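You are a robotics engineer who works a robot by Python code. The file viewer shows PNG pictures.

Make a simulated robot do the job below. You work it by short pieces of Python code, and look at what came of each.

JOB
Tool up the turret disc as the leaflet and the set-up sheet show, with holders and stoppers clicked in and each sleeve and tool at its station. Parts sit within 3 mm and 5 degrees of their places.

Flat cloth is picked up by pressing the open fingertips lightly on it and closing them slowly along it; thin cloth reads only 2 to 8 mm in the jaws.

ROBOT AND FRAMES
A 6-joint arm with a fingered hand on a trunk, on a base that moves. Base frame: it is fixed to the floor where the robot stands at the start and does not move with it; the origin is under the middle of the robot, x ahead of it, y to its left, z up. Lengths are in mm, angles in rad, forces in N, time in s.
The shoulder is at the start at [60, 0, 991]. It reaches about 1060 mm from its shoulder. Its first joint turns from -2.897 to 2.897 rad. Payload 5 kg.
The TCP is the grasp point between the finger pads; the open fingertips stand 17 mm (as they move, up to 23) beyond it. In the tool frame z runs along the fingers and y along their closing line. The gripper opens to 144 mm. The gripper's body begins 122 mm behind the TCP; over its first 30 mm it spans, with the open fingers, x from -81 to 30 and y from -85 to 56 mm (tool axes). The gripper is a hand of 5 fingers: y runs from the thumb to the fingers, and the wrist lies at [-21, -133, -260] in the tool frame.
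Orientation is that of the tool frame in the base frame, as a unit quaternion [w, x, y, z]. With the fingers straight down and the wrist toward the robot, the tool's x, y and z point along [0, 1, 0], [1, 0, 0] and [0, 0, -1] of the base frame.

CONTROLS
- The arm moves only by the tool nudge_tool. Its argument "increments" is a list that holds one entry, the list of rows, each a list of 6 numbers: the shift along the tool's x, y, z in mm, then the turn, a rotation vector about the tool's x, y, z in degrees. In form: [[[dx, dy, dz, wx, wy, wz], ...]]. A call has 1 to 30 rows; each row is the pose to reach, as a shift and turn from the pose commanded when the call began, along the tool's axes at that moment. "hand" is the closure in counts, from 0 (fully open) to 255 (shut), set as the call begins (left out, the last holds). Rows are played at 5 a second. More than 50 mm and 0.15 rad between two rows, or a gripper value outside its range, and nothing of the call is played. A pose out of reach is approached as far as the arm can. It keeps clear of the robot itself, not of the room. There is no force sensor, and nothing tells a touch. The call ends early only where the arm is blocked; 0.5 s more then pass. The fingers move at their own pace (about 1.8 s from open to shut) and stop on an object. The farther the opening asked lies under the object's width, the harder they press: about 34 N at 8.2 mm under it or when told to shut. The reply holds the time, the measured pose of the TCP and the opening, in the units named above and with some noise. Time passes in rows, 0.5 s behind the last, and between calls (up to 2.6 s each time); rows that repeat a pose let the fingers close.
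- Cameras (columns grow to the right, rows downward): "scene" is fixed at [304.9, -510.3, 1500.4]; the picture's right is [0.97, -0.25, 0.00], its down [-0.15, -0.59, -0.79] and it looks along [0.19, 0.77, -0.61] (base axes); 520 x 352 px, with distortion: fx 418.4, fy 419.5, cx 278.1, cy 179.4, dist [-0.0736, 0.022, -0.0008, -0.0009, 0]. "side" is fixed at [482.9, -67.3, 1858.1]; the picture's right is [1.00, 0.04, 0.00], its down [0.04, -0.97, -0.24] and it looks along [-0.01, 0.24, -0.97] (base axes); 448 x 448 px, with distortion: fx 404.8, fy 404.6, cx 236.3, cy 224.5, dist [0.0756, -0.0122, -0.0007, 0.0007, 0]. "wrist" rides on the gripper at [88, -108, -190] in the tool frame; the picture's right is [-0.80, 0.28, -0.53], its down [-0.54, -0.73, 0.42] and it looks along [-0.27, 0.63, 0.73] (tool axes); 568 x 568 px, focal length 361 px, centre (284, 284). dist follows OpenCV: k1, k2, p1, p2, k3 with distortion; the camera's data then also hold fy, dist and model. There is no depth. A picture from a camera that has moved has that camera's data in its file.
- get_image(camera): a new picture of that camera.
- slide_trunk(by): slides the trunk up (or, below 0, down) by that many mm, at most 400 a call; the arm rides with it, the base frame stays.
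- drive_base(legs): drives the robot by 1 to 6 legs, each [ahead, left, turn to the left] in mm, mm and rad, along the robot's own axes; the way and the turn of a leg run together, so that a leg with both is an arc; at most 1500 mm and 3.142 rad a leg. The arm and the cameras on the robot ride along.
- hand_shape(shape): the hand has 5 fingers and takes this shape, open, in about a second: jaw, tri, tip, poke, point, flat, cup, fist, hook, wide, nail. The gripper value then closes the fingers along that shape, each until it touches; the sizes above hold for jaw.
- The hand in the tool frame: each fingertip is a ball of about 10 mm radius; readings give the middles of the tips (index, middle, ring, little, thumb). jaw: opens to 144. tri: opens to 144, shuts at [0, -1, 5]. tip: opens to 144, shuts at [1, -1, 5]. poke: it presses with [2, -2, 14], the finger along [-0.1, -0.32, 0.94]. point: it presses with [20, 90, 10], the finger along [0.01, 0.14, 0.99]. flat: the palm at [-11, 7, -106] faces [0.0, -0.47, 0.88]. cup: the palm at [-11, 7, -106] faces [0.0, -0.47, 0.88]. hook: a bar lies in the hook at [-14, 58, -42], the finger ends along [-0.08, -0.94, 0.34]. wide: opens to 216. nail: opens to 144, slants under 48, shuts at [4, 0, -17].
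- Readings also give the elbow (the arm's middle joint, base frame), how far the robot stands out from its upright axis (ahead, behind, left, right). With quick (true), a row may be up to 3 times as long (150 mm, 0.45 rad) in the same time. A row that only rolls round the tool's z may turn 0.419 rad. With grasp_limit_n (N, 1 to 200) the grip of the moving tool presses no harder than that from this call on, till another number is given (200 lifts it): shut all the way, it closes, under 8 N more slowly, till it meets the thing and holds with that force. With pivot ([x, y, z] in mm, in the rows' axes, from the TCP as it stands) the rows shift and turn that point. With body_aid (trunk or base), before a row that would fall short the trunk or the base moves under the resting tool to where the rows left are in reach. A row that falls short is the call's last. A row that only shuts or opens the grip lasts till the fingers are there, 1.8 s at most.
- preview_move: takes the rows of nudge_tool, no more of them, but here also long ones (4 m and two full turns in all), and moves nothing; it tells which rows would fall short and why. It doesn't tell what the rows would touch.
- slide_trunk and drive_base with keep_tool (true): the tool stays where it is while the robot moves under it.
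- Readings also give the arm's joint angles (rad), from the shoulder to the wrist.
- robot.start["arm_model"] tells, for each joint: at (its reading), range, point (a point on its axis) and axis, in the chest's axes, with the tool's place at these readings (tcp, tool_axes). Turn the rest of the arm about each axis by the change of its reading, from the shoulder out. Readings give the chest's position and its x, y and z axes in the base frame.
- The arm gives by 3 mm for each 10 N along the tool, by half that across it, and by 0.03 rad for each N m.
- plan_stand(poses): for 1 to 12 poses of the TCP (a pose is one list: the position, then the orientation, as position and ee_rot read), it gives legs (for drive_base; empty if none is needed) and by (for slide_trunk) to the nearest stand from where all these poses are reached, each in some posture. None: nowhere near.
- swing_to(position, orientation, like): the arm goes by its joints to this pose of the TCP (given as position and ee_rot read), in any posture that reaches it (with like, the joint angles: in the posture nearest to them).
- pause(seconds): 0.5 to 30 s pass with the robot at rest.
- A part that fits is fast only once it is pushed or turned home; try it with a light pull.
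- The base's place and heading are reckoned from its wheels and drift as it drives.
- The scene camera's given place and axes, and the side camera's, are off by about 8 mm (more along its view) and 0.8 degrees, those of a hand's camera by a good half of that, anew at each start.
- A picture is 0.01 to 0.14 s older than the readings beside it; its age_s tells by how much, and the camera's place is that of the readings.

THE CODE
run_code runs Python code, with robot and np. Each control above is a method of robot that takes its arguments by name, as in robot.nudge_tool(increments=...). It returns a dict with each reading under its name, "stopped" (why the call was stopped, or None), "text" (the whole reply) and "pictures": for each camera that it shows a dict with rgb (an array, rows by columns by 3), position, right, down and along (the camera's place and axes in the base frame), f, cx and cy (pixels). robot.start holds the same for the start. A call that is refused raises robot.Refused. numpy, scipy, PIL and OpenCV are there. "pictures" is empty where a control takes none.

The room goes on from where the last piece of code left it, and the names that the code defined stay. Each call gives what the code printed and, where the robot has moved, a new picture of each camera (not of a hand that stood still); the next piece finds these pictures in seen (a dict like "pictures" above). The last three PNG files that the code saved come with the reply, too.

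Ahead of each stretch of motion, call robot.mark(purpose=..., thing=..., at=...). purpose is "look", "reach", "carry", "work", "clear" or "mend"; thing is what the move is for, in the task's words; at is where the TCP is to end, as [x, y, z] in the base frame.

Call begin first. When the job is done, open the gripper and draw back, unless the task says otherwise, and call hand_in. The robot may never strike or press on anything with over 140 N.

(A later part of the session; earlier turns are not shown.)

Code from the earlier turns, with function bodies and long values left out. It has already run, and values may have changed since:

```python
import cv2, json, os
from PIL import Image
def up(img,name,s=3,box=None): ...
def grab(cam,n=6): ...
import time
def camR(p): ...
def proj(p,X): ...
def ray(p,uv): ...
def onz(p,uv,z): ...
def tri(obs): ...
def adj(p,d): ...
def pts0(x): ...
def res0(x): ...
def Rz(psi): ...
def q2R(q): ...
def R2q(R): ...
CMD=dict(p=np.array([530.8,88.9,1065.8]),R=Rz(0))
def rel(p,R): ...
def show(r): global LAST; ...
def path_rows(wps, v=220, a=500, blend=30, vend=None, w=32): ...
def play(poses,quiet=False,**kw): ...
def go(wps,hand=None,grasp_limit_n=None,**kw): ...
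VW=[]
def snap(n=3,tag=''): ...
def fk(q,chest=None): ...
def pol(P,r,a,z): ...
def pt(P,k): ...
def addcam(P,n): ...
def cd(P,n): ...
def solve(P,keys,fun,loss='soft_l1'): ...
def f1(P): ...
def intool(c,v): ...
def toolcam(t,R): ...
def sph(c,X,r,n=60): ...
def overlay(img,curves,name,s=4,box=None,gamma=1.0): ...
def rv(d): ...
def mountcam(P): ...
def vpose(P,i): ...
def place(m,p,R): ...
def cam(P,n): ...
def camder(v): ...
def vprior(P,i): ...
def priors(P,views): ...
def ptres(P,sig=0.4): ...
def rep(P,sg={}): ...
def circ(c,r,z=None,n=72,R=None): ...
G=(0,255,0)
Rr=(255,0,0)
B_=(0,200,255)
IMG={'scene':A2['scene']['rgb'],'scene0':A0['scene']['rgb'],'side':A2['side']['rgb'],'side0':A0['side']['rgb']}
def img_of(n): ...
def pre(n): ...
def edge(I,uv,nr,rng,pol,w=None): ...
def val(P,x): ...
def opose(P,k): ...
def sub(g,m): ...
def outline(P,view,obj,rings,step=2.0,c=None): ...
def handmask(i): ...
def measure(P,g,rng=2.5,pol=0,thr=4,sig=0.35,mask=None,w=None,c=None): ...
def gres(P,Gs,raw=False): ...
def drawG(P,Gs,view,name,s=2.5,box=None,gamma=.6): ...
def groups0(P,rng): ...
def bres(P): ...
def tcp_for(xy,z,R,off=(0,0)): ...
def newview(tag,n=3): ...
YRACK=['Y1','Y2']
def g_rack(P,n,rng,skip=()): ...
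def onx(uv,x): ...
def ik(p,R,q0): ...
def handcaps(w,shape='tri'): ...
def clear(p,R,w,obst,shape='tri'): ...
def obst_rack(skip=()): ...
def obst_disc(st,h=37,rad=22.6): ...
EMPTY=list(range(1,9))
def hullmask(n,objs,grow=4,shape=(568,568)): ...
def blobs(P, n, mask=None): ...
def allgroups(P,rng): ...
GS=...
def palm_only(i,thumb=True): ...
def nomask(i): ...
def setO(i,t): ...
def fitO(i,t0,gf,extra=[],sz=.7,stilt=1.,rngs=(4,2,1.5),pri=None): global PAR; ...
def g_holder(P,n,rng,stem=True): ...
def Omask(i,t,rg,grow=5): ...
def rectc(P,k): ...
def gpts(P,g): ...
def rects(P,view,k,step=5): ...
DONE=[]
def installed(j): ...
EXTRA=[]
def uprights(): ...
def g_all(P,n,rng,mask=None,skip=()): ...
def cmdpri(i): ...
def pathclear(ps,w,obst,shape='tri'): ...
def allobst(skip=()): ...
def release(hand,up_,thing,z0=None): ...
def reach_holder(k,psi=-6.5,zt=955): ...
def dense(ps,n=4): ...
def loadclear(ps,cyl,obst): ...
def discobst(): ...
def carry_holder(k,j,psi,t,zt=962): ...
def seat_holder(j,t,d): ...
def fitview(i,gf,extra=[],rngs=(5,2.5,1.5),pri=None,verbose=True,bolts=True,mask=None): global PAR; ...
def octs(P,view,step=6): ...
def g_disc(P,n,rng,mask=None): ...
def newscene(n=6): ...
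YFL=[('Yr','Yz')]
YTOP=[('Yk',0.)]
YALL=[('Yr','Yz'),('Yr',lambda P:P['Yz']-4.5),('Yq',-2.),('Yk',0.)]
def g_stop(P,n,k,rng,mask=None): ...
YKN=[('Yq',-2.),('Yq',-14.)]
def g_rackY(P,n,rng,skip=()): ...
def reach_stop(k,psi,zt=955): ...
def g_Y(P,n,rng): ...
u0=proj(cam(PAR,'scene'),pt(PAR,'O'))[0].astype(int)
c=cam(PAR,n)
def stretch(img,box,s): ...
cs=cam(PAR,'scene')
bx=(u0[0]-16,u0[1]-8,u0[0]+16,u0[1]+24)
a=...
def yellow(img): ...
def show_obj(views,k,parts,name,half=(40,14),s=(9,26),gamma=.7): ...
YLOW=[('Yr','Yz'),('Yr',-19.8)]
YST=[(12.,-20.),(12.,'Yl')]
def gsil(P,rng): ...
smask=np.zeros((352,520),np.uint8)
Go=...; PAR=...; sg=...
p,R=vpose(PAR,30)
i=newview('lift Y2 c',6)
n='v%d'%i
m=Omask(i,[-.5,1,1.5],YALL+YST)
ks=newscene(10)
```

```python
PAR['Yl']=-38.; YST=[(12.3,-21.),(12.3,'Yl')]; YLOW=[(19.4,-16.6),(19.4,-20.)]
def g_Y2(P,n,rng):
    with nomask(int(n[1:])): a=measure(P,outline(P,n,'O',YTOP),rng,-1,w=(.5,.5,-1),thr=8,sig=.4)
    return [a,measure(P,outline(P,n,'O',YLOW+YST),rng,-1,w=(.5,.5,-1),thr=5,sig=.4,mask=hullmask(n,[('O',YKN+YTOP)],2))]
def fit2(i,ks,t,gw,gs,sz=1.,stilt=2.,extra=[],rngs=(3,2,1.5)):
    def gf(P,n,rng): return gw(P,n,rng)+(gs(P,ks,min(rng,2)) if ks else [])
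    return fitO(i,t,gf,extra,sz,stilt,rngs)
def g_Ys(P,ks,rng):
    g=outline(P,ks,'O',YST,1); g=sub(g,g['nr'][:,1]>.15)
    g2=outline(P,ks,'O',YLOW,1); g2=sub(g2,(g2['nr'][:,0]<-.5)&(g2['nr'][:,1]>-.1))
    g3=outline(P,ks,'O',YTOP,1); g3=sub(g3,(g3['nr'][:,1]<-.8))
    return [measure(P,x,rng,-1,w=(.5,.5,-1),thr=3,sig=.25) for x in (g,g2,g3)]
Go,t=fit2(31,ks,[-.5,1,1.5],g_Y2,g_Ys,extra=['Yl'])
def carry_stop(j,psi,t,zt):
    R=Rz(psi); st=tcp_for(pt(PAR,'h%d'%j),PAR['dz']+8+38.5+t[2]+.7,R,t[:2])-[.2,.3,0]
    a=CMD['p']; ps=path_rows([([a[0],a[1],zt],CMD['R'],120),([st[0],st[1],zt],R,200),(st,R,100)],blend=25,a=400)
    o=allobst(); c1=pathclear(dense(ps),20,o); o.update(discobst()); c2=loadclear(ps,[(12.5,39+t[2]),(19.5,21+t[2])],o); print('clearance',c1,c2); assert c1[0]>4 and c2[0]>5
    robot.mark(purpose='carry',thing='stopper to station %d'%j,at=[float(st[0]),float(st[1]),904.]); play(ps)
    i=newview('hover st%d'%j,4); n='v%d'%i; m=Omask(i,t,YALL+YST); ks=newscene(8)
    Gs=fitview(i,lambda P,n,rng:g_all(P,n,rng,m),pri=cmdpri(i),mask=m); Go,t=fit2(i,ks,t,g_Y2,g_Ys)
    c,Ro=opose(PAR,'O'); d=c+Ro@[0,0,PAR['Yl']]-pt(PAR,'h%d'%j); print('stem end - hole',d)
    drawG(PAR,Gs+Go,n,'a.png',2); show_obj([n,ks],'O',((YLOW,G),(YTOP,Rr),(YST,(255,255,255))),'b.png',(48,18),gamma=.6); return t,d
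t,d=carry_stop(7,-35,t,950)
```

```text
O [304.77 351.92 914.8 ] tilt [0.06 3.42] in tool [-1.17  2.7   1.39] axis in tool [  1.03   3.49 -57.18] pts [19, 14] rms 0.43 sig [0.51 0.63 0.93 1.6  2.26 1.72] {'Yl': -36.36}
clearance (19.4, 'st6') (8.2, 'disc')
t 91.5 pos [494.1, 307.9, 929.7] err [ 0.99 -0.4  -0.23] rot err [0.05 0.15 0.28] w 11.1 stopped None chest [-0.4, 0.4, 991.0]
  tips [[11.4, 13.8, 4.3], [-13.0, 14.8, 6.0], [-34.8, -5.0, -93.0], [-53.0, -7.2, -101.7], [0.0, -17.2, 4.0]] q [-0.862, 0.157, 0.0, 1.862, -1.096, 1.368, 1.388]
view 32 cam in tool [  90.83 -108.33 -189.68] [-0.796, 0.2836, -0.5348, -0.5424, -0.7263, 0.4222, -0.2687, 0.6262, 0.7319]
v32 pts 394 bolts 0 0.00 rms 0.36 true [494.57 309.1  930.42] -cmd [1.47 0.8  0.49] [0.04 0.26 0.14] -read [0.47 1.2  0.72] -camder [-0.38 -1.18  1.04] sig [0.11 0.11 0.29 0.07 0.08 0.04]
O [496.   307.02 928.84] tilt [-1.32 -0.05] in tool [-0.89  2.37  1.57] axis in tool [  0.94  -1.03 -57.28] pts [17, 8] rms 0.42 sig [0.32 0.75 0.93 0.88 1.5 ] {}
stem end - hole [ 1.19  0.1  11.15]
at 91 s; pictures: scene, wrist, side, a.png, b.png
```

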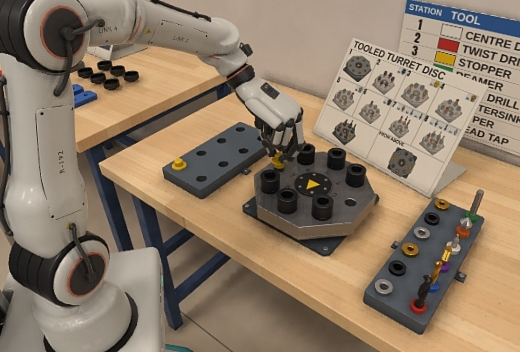

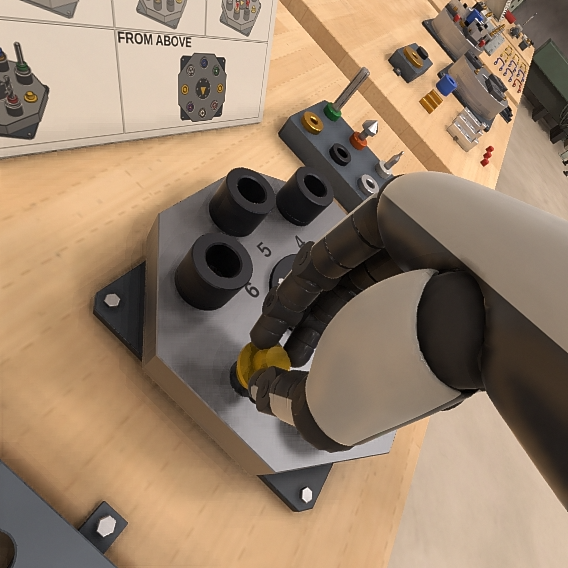

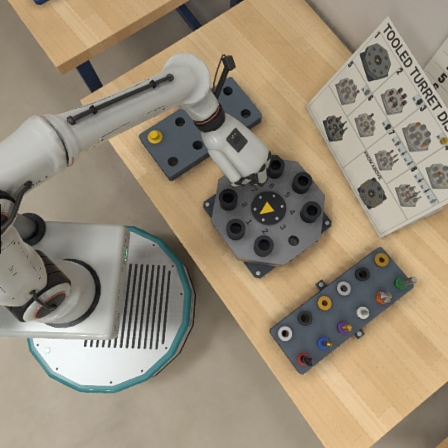

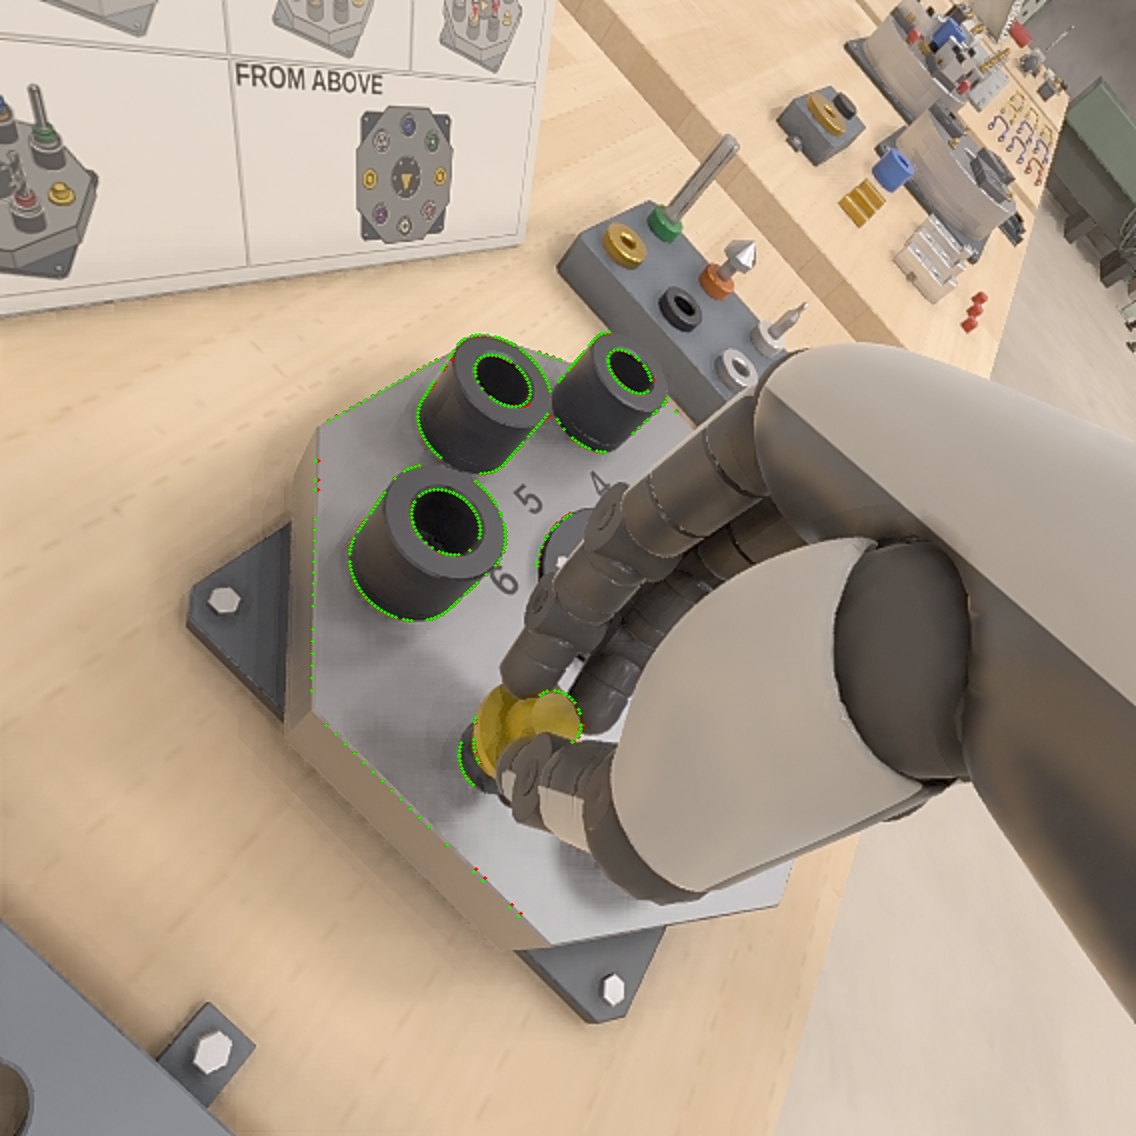

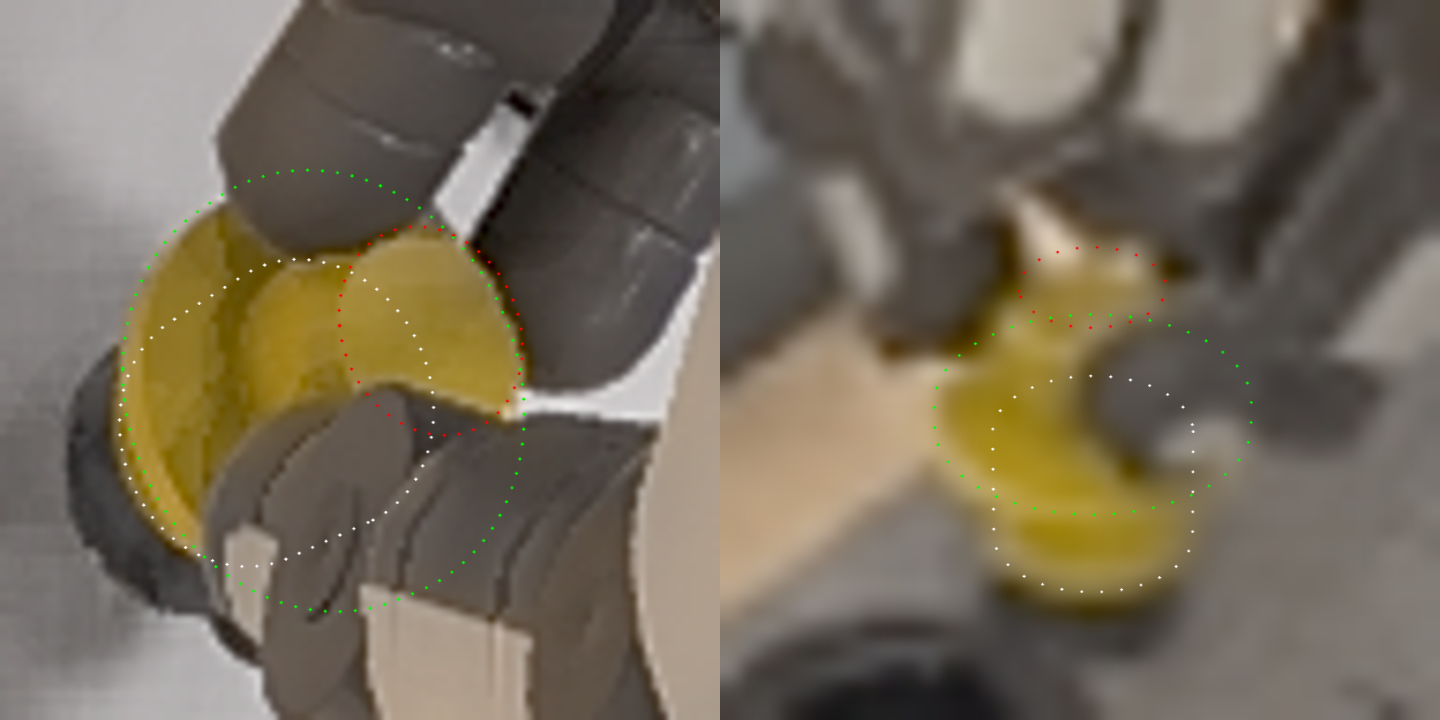

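```python
R=CMD['R']; p=CMD['p']-[1.3,-.6,0]
r=go([(p-[0,0,4],R),([p[0],p[1],910],R)],v=50,blend=2)
i=newview('in st7',3); n='v%d'%i; m=Omask(i,t,YALL+YST); ks=newscene(6)
Gs=fitview(i,lambda P,n,rng:g_all(P,n,rng,m),mask=m); Go,t2=fit2(i,ks,t,g_Y2,g_Ys,sz=1.5); print(pt(PAR,'O')-pt(PAR,'h7'))
show_obj([n,ks],'O',((YLOW,G),(YTOP,Rr)),'b.png',(48,18),gamma=.6)
```

```text
t 92.6 pos [493.1, 309.0, 909.8] err [ 1.29  0.1  -0.2 ] rot err [-0.21  0.15  0.28] w 11.7 stopped None chest [-0.3, 0.3, 990.9]
  tips [[11.4, 13.8, 4.3], [-13.3, 15.7, 6.1], [-35.0, -6.0, -93.4], [-53.0, -6.9, -99.9], [-1.0, -15.9, 3.4]] q [-0.867, 0.178, 0.0, 1.89, -1.098, 1.326, 1.442]
view 33 cam in tool [  88.18 -107.69 -188.99] [-0.7973, 0.2841, -0.5326, -0.5418, -0.7258, 0.4239, -0.2662, 0.6265, 0.7326]
v33 pts 383 bolts 0 0.00 rms 0.28 true [493.06 309.26 909.79] -cmd [ 1.25  0.36 -0.21] [-0.15  0.24  0.19] -read [-0.04  0.26 -0.01] -camder [-0.33 -0.03  1.24] sig [0.12 0.1  0.29 0.07 0.08 0.04]
O [494.7  305.99 907.71] tilt [-0.93  1.67] in tool [-1.74  3.21  2.08] axis in tool [  1.46   0.73 -57.28] pts [11, 16] rms 0.33 sig [0.43 0.94 1.27 2.   1.57] {}
[-0.15 -0.09 26.38]
at 93 s; pictures: scene, wrist, side, b.png
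```

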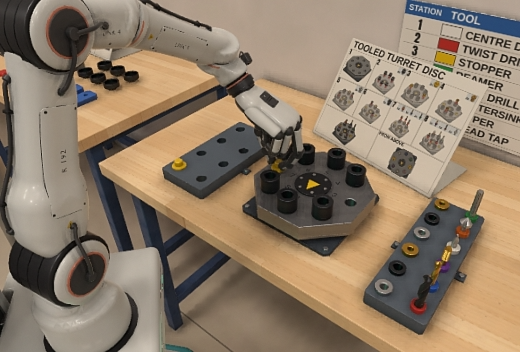

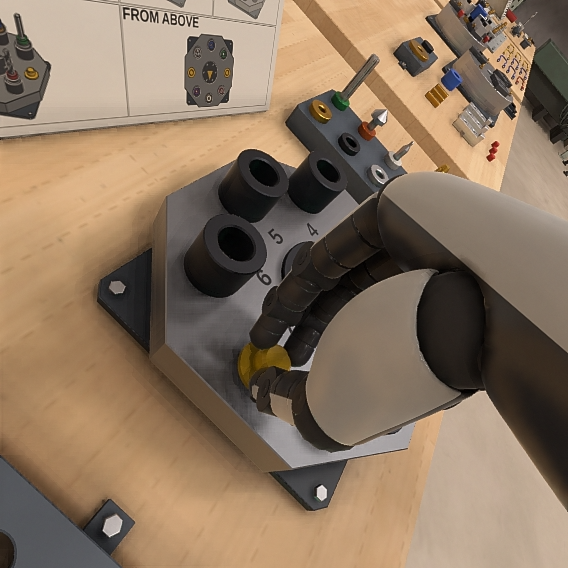

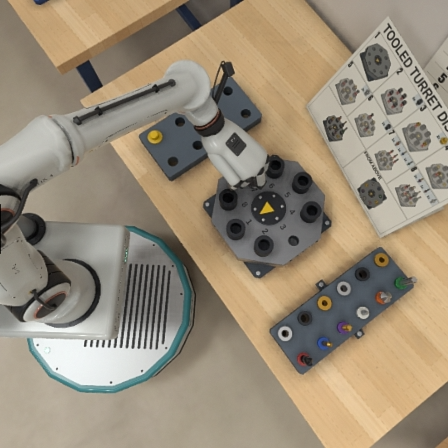

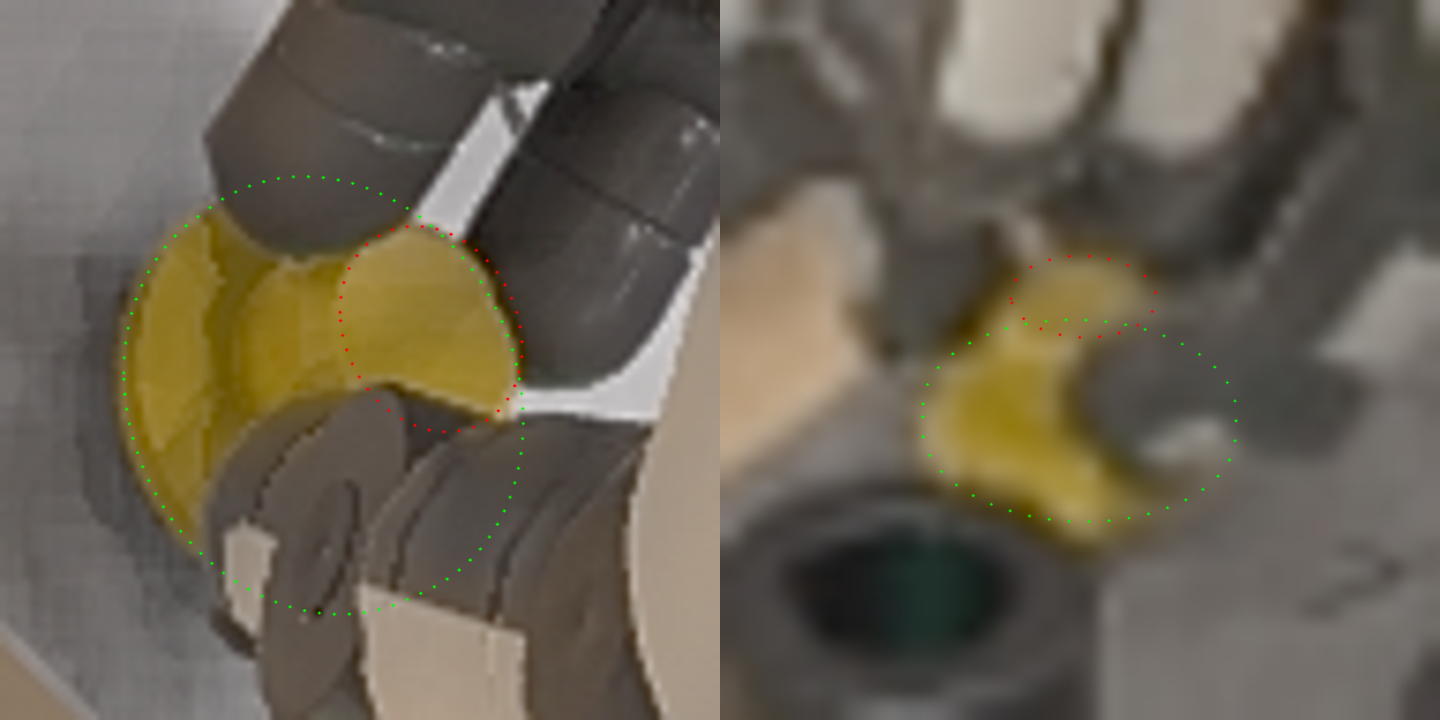

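```python
p=CMD['p'].copy(); zs=904.
robot.mark(purpose='work',thing='click stopper in at station 7',at=[float(p[0]),float(p[1]),zs])
r=play([(np.array([p[0],p[1],zs+dz_]),R) for dz_ in (1,-4,-9,-10,-4,2,4.5)])
i=newview('pull st7',3); n='v%d'%i; m=Omask(i,t,YALL+YST); ks=newscene(6)
Gs=fitview(i,lambda P,n,rng:g_all(P,n,rng,m),mask=m); Go,t2=fit2(i,ks,t,g_Y2,g_Ys,sz=1.5); print(pt(PAR,'O')-pt(PAR,'h7'))
PAR['Z7x'],PAR['Z7y'],PAR['Z7z']=pt(PAR,'h7')+[0,0,21.3]
show_obj([n,ks],'Z7',((YLOW,G),(YTOP,Rr)),'b.png',(48,18),gamma=.6)
```

```text
t 94.5 pos [492.7, 306.5, 904.4] err [ 0.89 -2.4  -4.1 ] rot err [-0.36  0.2   0.03] w 11.4 stopped None chest [-0.1, 0.4, 990.8]
  tips [[12.8, 14.1, 5.2], [-12.1, 16.2, 5.4], [-35.0, -6.0, -93.4], [-53.0, -6.9, -99.9], [0.7, -16.0, 2.7]] q [-0.867, 0.183, 0.0, 1.894, -1.1, 1.325, 1.45]
view 34 cam in tool [  88.92 -108.4  -190.43] [-0.7954, 0.2852, -0.5348, -0.544, -0.725, 0.4225, -0.2672, 0.627, 0.7318]
v34 pts 378 bolts 0 0.00 rms 0.29 true [492.86 308.68 905.43] -cmd [ 1.06 -0.22 -3.07] [-0.4   0.25 -0.03] -read [0.16 2.18 1.03] -camder [0.1  1.26 0.59] sig [0.13 0.11 0.3  0.07 0.09 0.04]
O [495.27 306.28 903.96] tilt [-2.37  1.32] in tool [-0.57  3.34  1.47] axis in tool [  2.22  -0.25 -57.26] pts [13, 9, 4] rms 0.30 sig [0.32 0.6  0.59 2.31 1.94] {}
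[ 0.42  0.2  22.63]
at 94 s; pictures: scene, wrist, side, b.png
```

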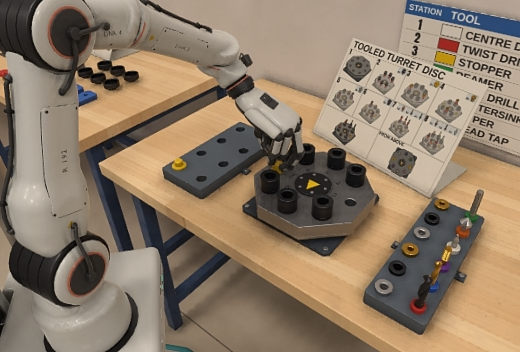

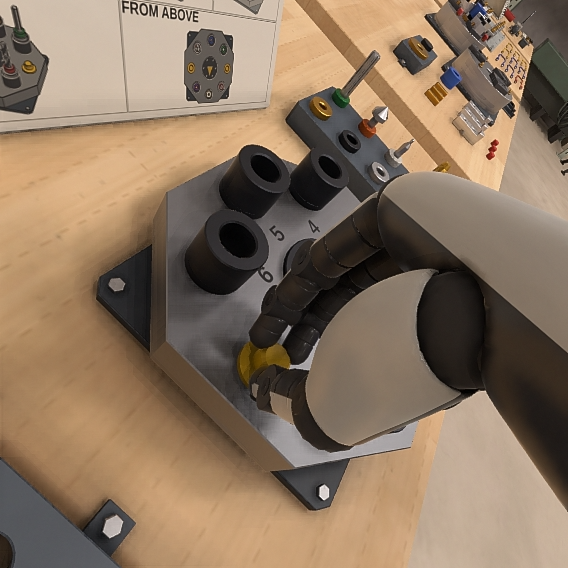

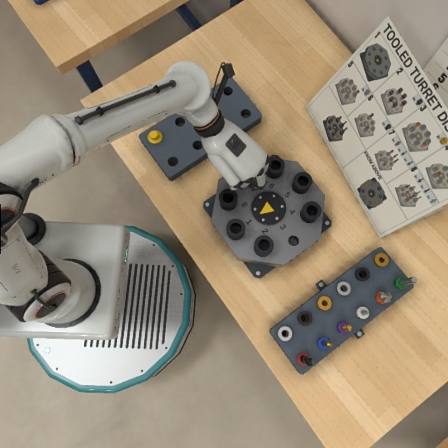

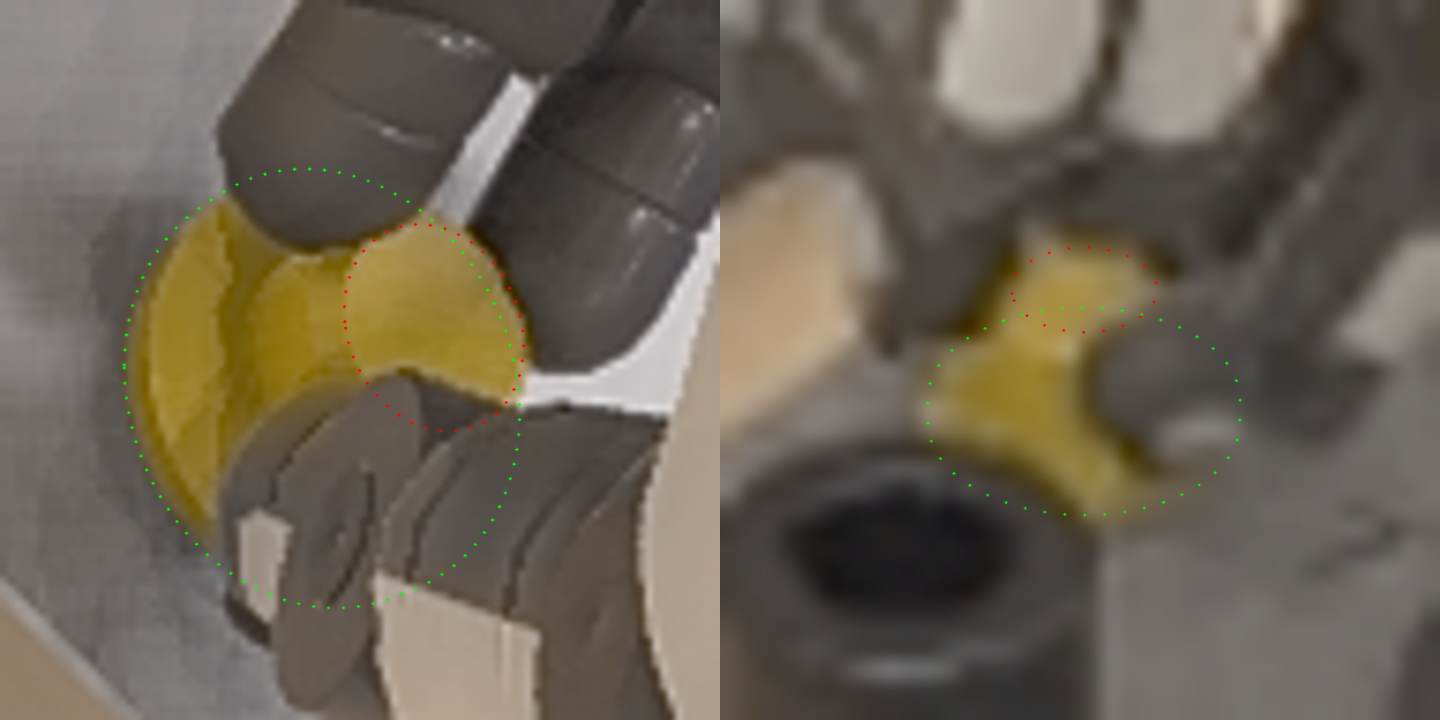

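```python
EMPTY.remove(7); EXTRA.append(('Z7',YALL))
release(200,44,'stopper at station 7')
def reach_stop(k,psi,zt=955):
    R=Rz(psi); tg=tcp_for(pt(PAR,k),874.3,R,(-.3,2.6))-[.9,.1,0]
    ps=path_rows([([tg[0],tg[1],zt],R),(tg+[0,0,25],R,150),(tg,R,70)],blend=45)
    cl=pathclear(dense(ps),33,allobst((k,))); print('clearance',cl); assert cl[0]>4
    robot.mark(purpose='reach',thing='stopper',at=[float(x) for x in tg]); r=play(ps)
    i=newview('around '+k,2); Gs=fitview(i,g_rackY,pri=cmdpri(i)); p,Rv=vpose(PAR,i); t=Rv.T@(pt(PAR,k)-p); print('stopper in tool',t)
    drawG(PAR,Gs,'v%d'%i,'b.png',7,(200,290,350,440))
    return i,t
i,t=reach_stop('Y1',-15,950)
```

```text
t 96.7 pos [492.4, 309.3, 952.2] err [ 0.59  0.4  -0.3 ] rot err [-0.26 -0.    0.18] w 30.7 stopped None chest [-0.4, 0.4, 991.0]
  tips [[11.9, 24.3, 5.5], [-11.9, 26.4, 5.7], [-34.5, -11.0, -79.1], [-52.4, -12.4, -88.0], [-0.8, -26.0, 4.5]] q [-0.869, 0.138, 0.0, 1.831, -1.107, 1.422, 1.342]
clearance (32.5, 'st6')
t 99.5 pos [248.3, 419.6, 875.0] err [-0.08 -0.05  0.7 ] rot err [ 0.07 -0.09 -0.11] w 30.7 stopped None chest [-0.1, 1.3, 990.5]
  tips [[11.9, 24.3, 5.5], [-11.9, 26.4, 5.7], [-34.5, -11.0, -79.1], [-52.4, -12.4, -88.0], [-0.7, -26.6, 4.0]] q [-1.449, 0.108, 0.0, 2.075, -1.101, 1.384, 1.676]
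view 35 cam in tool [  89.14 -108.81 -188.79] [-0.7955, 0.2824, -0.5362, -0.543, -0.7251, 0.4236, -0.2691, 0.6281, 0.7301]
v35 pts 397 bolts 4 0.22 rms 0.45 true [249.24 420.45 874.31] -cmd [0.86 0.8  0.01] [-0.11 -0.1  -0.05] -read [ 0.94  0.85 -0.69] -camder [1.39 0.09 0.18] sig [0.13 0.14 0.27 0.03 0.05 0.02]
stopper in tool [-0.96  2.82  1.86]
at 100 s; pictures: scene, wrist, side, b.png
```

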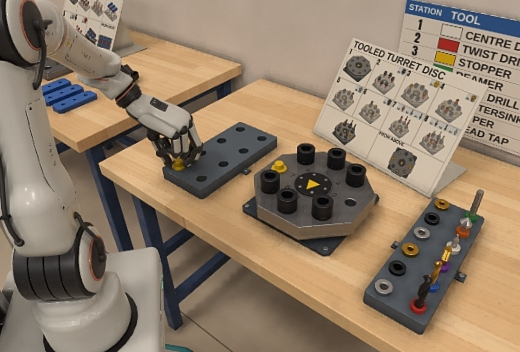

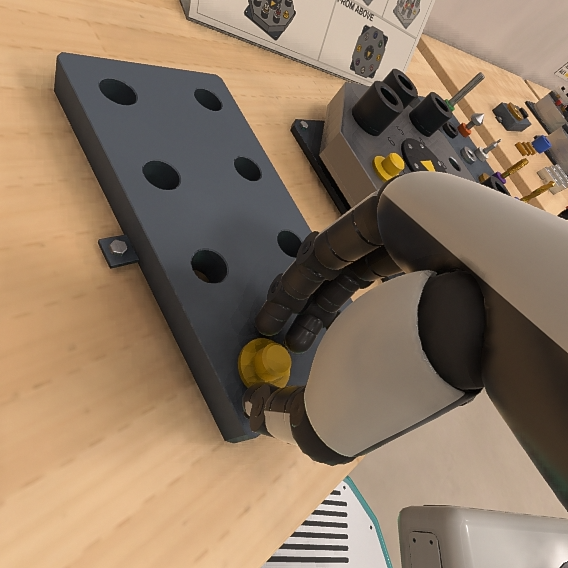

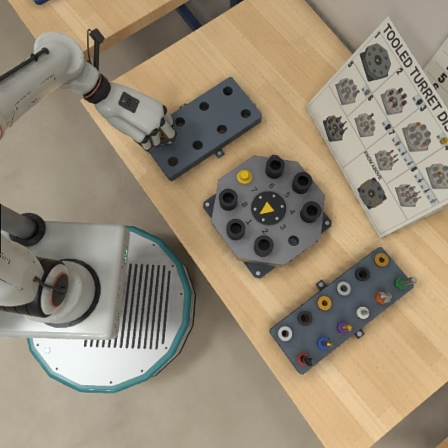

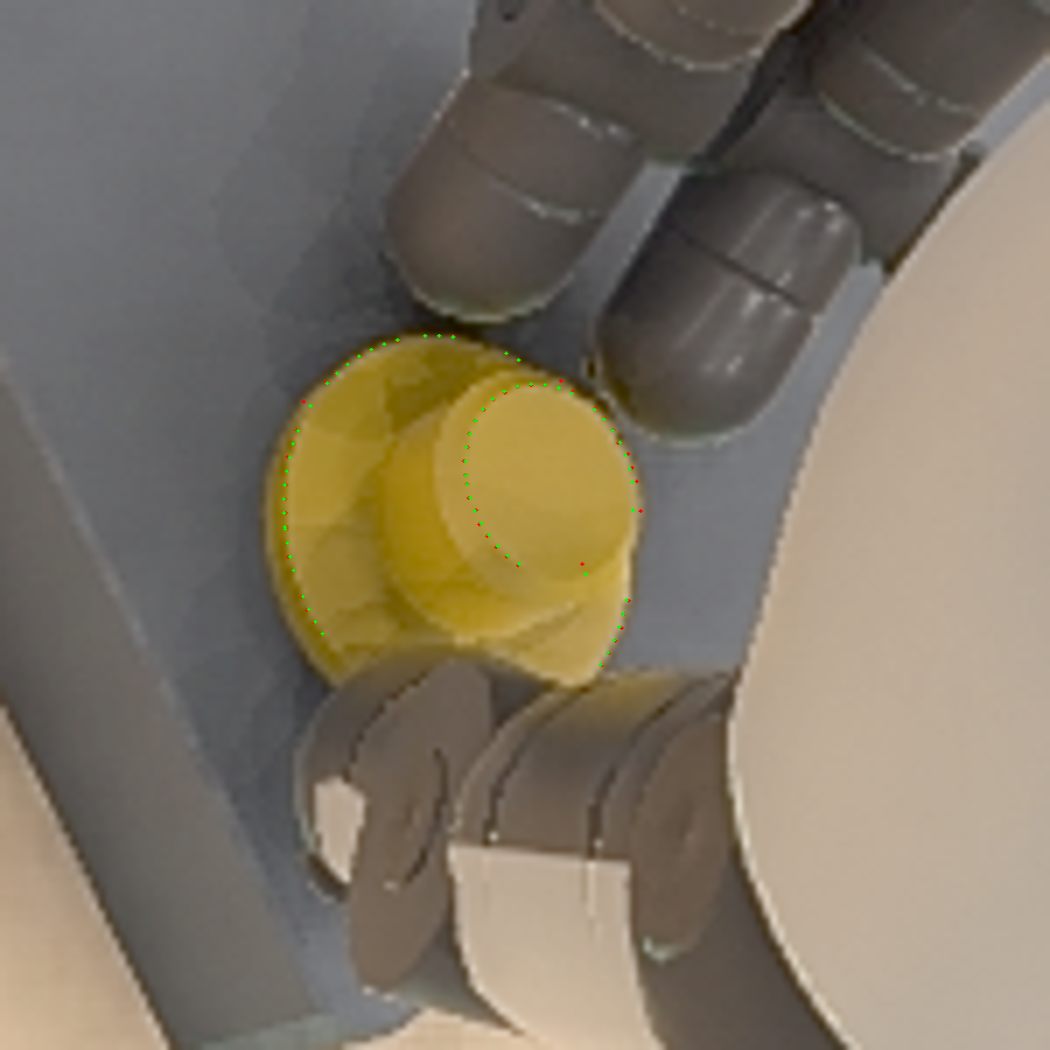

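```python
R=CMD['R']; p=CMD['p']+R@np.array([-.4,0,.6])
r=play([(p,R),(p,R),(p,R)],hand=246)
i=newview('grasp Y1',3); Gs=fitview(i,lambda P,n,rng:g_rackY(P,n,rng,('Y1',)))
p,Rv=vpose(PAR,i); t=Rv.T@(pt(PAR,'Y1')-p); print(t)
drawG(PAR,[],'v%d'%i,'b.png',7,(200,290,350,440));
```

```text
t 101.0 pos [249.1, 419.6, 873.6] err [ 0.82  0.33 -0.1 ] rot err [ 0.05 -0.25 -0.11] w 14.8 stopped None chest [-0.2, 1.3, 990.5]
  tips [[12.2, 16.0, 4.8], [-12.3, 17.3, 5.0], [-35.4, -9.4, -90.2], [-51.4, -8.6, -98.1], [0.9, -15.0, 2.7]] q [-1.447, 0.108, 0.0, 2.075, -1.101, 1.382, 1.676]
view 36 cam in tool [  89.16 -108.46 -190.56] [-0.7961, 0.2846, -0.534, -0.5434, -0.7246, 0.4239, -0.2664, 0.6276, 0.7315]
v36 pts 324 bolts 4 0.19 rms 0.47 true [249.46 420.14 874.67] -cmd [1.18 0.88 0.97] [-0.12 -0.05 -0.02] -read [0.36 0.54 1.07] -camder [ 0.39 -0.77  0.5 ] sig [0.42 0.29 0.39 0.05 0.06 0.06]
[-0.72  2.53  2.22]
at 101 s; pictures: scene, wrist, side, b.png
```

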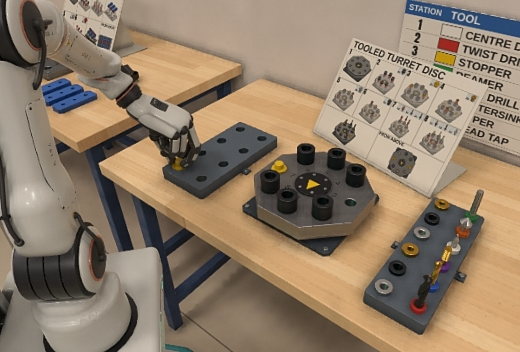

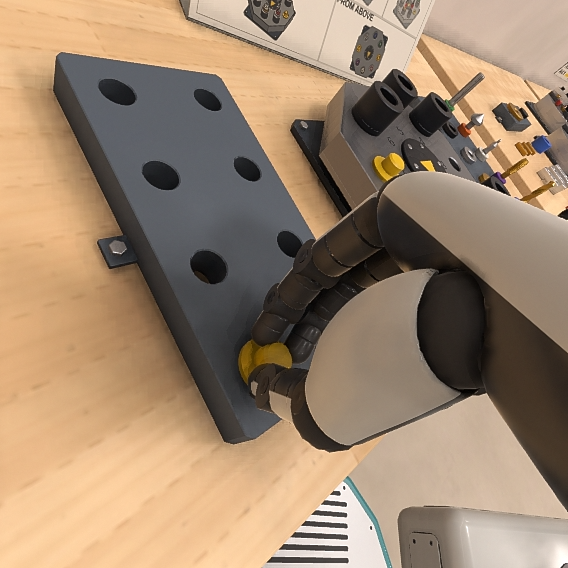

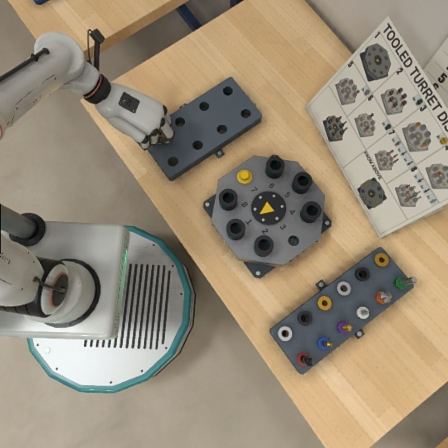

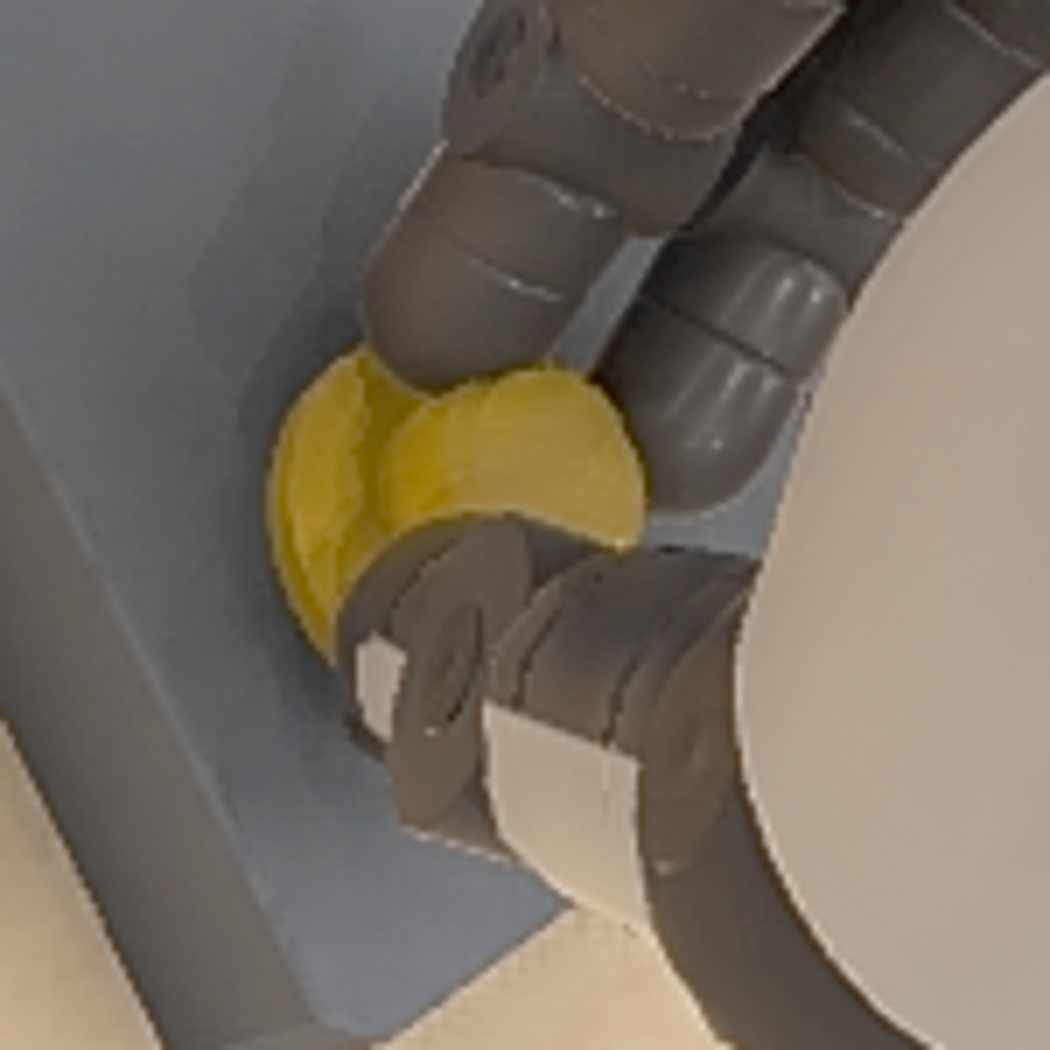

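```python
YRACK.remove('Y1'); PAR['Yl']=-37.5
t,d=carry_stop(3,-20,np.array([-.7,2.8,1.2]),974)
```

```text
clearance (26.1, 'st2') (8.2, 'disc')
t 105.9 pos [619.7, 146.8, 927.9] err [ 0.27 -0.9  -1.84] rot err [-0.13  0.19 -0.04] w 14.3 stopped None chest [0.8, 0.9, 990.4]
  tips [[11.7, 15.0, 5.4], [-12.3, 17.3, 5.0], [-36.5, -6.5, -93.1], [-52.1, -8.3, -99.8], [-0.7, -15.4, 2.7]] q [-0.384, 0.105, 0.0, 1.93, -0.881, 0.831, 0.941]
view 37 cam in tool [  89.03 -108.3  -191.35] [-0.7973, 0.2834, -0.533, -0.5416, -0.7258, 0.4242, -0.2666, 0.6268, 0.7321]
v37 pts 550 bolts 6 0.69 rms 0.57 true [619.34 147.8  929.08] -cmd [-0.09  0.1  -0.66] [-0.16 -0.09 -0.03] -read [-0.36  1.    1.18] -camder [-0.33 -0.25 -0.02] sig [0.06 0.05 0.11 0.07 0.07 0.03]
O [623.8  144.8  927.86] tilt [-0.14  4.71] in tool [-1.28  5.21  1.23] axis in tool [  1.62   4.51 -57.1 ] pts [14, 10, 12] rms 0.40 sig [0.33 0.4  0.4  0.85 1.36] {}
stem end - hole [-1.3  -1.67  9.15]
at 106 s; pictures: scene, wrist, side, a.png, b.png
```

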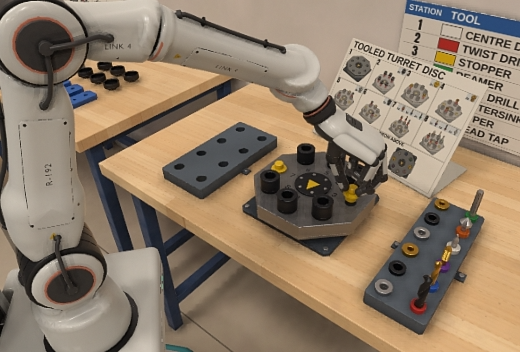

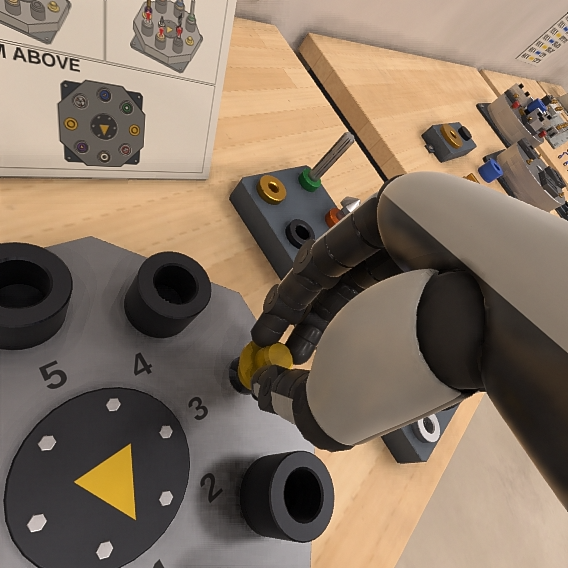

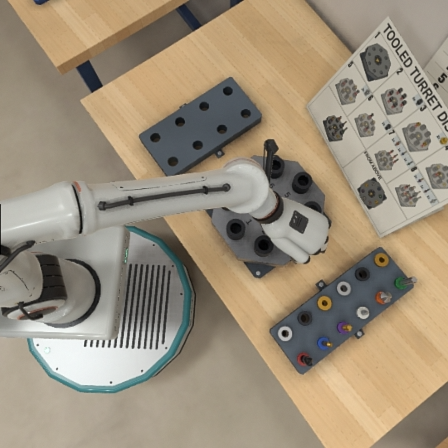

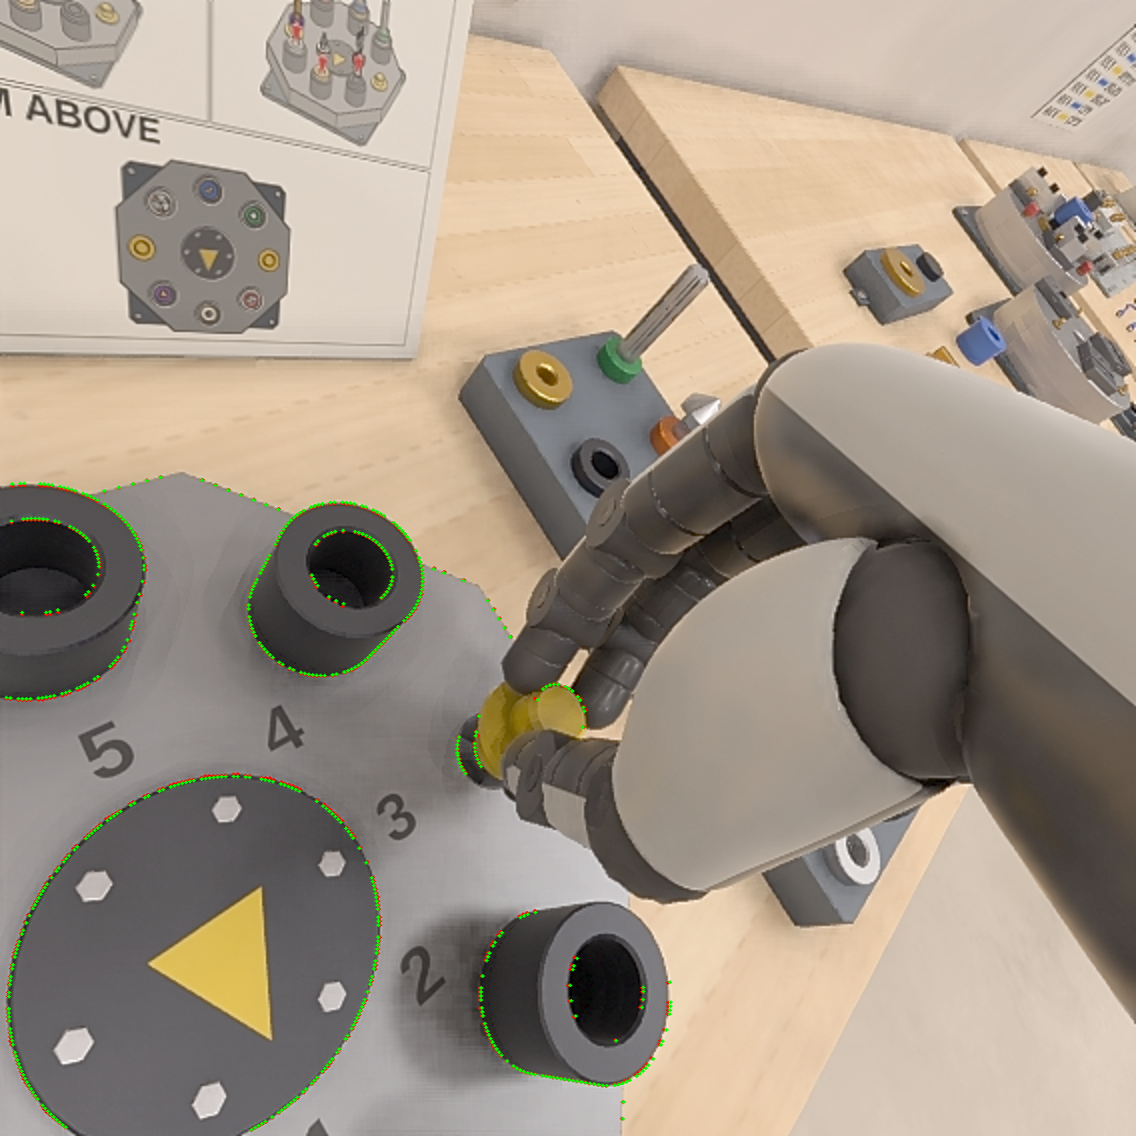

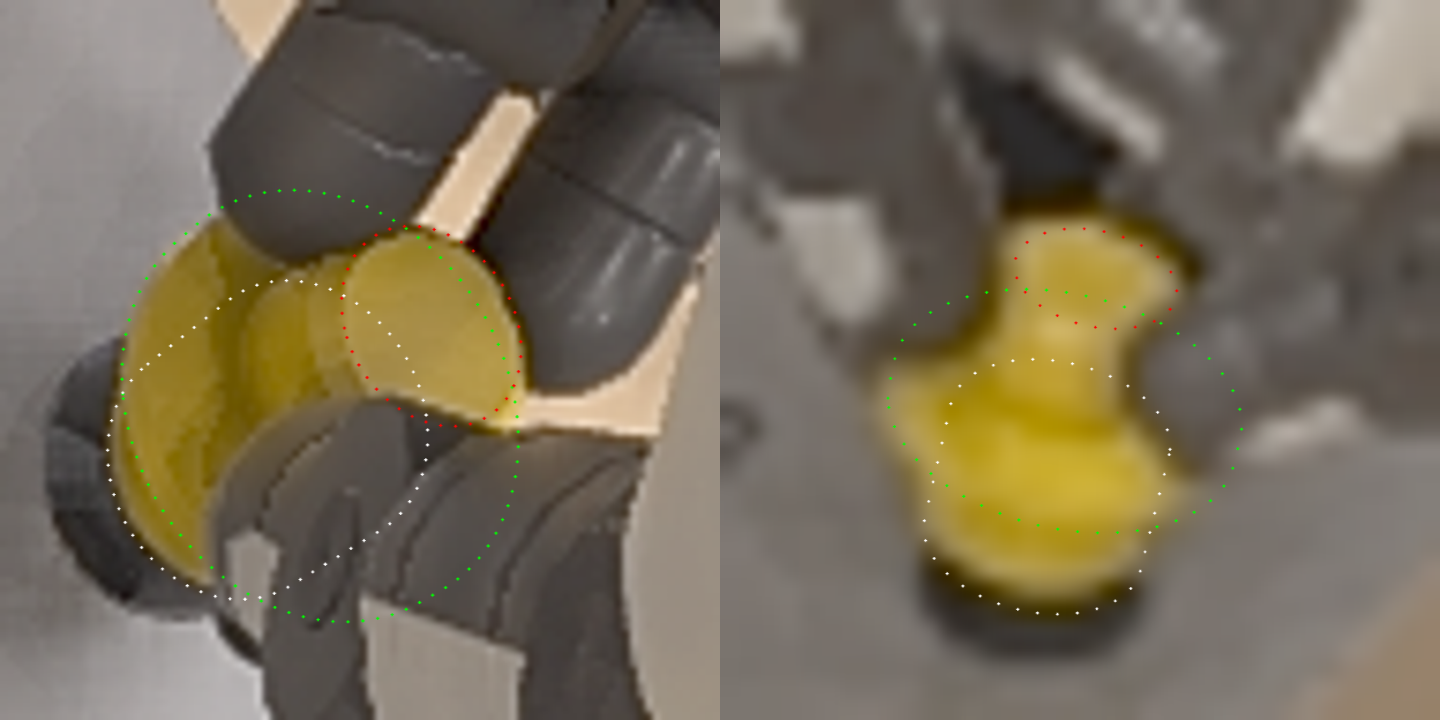

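```python
for j in DONE: PAR['K%dz'%j]=PAR['zK']
def globalfit(views,keys,rngs=(2,1.5),extra=None):
    global PAR
    ks_=list(keys)+['v%d_%d'%(i,j) for i in views for j in range(6)]
    for rng in rngs:
        Gs=[]
        for i in views:
            for g in VW[i]['G']:
                if g['obj'] in('O','Y1','Y2') : continue
                Gs.append(g)
        def ff(P):
            r=[gres(P,Gs)]+[vprior(P,i) for i in views]
            for i in views:
                bl=VW[i].get('bl')
                if bl: r.append(((proj(cam(P,'v%d'%i),[pt(P,k) for k in bl])-np.array(list(bl.values())))/.15).ravel())
            if extra: r.append(extra(P))
            return np.concatenate(r)
        PAR,s,sg=solve(PAR,ks_,ff); break
    print(s.cost,len(s.fun),{k:(round(float(PAR[k]),2),round(float(sg[k]),2)) for k in keys}); return Gs
for i in (0,1,7,8): VW[i]['G']=[g for g in GS if g['view']=='v%d'%i] if i!=8 else VW[8]['G']
for i in (0,1,7,8,13,14,16,17,19,22): VW[i]['bl']=blobs(PAR,'v%d'%i)
t0=time.time()
Kk=['K%d%s'%(j,c) for j in DONE for c in 'xyz']
def kpri(P): return np.concatenate([np.r_[(pt(P,'K%d'%j)-pt(P,'h%d'%j))[:2]/.5,(P['K%dz'%j]-P['zK'])/.4] for j in DONE])
Gg=globalfit([0,1,7,8,13,14,16,17,19,22,25,26,27,32,33,34,37],Kk+['zK','hubr','hubz','zb','rb','hr','hc'],extra=kpri); print(time.time()-t0)
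for j in DONE: print(j,pt(PAR,'K%d'%j)-pt(PAR,'h%d'%j))
print([(g['obj'],len(e),round(float(e.mean()),2),round(float(e.std()),2)) for g,e in zip(VW[37]['G'],gres(PAR,VW[37]['G'],True))],vpose(PAR,37)[0])
Image.fromarray(np.hstack([stretch(VW[k]['rgb'],(225,330,300,400),9) for k in (36,37)])).save('a.png')
```

```text
723.0476135776078 6326 {'K1x': (478.2, 0.06), 'K1y': (162.72, 0.06), 'K1z': (920.9, 0.21), 'K2x': (547.0, 0.06), 'K2y': (125.22, 0.16), 'K2z': (919.83, 0.21), 'K4x': (659.58, 0.11), 'K4y': (214.92, 0.09), 'K4z': (920.1, 0.14), 'K5x': (637.97, 0.11), 'K5y': (289.79, 0.07), 'K5z': (920.1, 0.11), 'K6x': (569.74, 0.11), 'K6y': (327.68, 0.06), 'K6z': (920.1, 0.11), 'K8x': (457.01, 0.5), 'K8y': (237.73, 0.5), 'K8z': (920.14, 0.46), 'zK': (920.14, 0.23), 'hubr': (43.56, 0.02), 'hubz': (4.98, 0.08), 'zb': (887.58, 0.06), 'rb': (33.98, 0.02), 'hr': (12.82, 0.01), 'hc': (-0.89, 0.05)}
13.381680488586426
1 [-0.39  0.07 39.57]
2 [ 0.06  0.42 38.49]
4 [-0.28  0.18 38.76]
5 [-0.32 -0.03 38.77]
6 [-0.19  0.02 38.77]
8 [ 0.   0.  38.8]
[('K5', 70, -0.11, 0.27), ('K5', 31, -0.1, 0.2), ('K4', 112, -0.08, 0.15), ('K4', 36, -0.06, 0.24), ('K2', 73, 0.01, 0.21), ('K2', 11, -0.2, 0.15), ('h3', 11, -0.04, 0.21), ('oct', 22, 0.15, 0.24), ('D', 184, -0.14, 0.2)] [619.29 147.97 928.76]
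at 106 s; pictures: a.png
```

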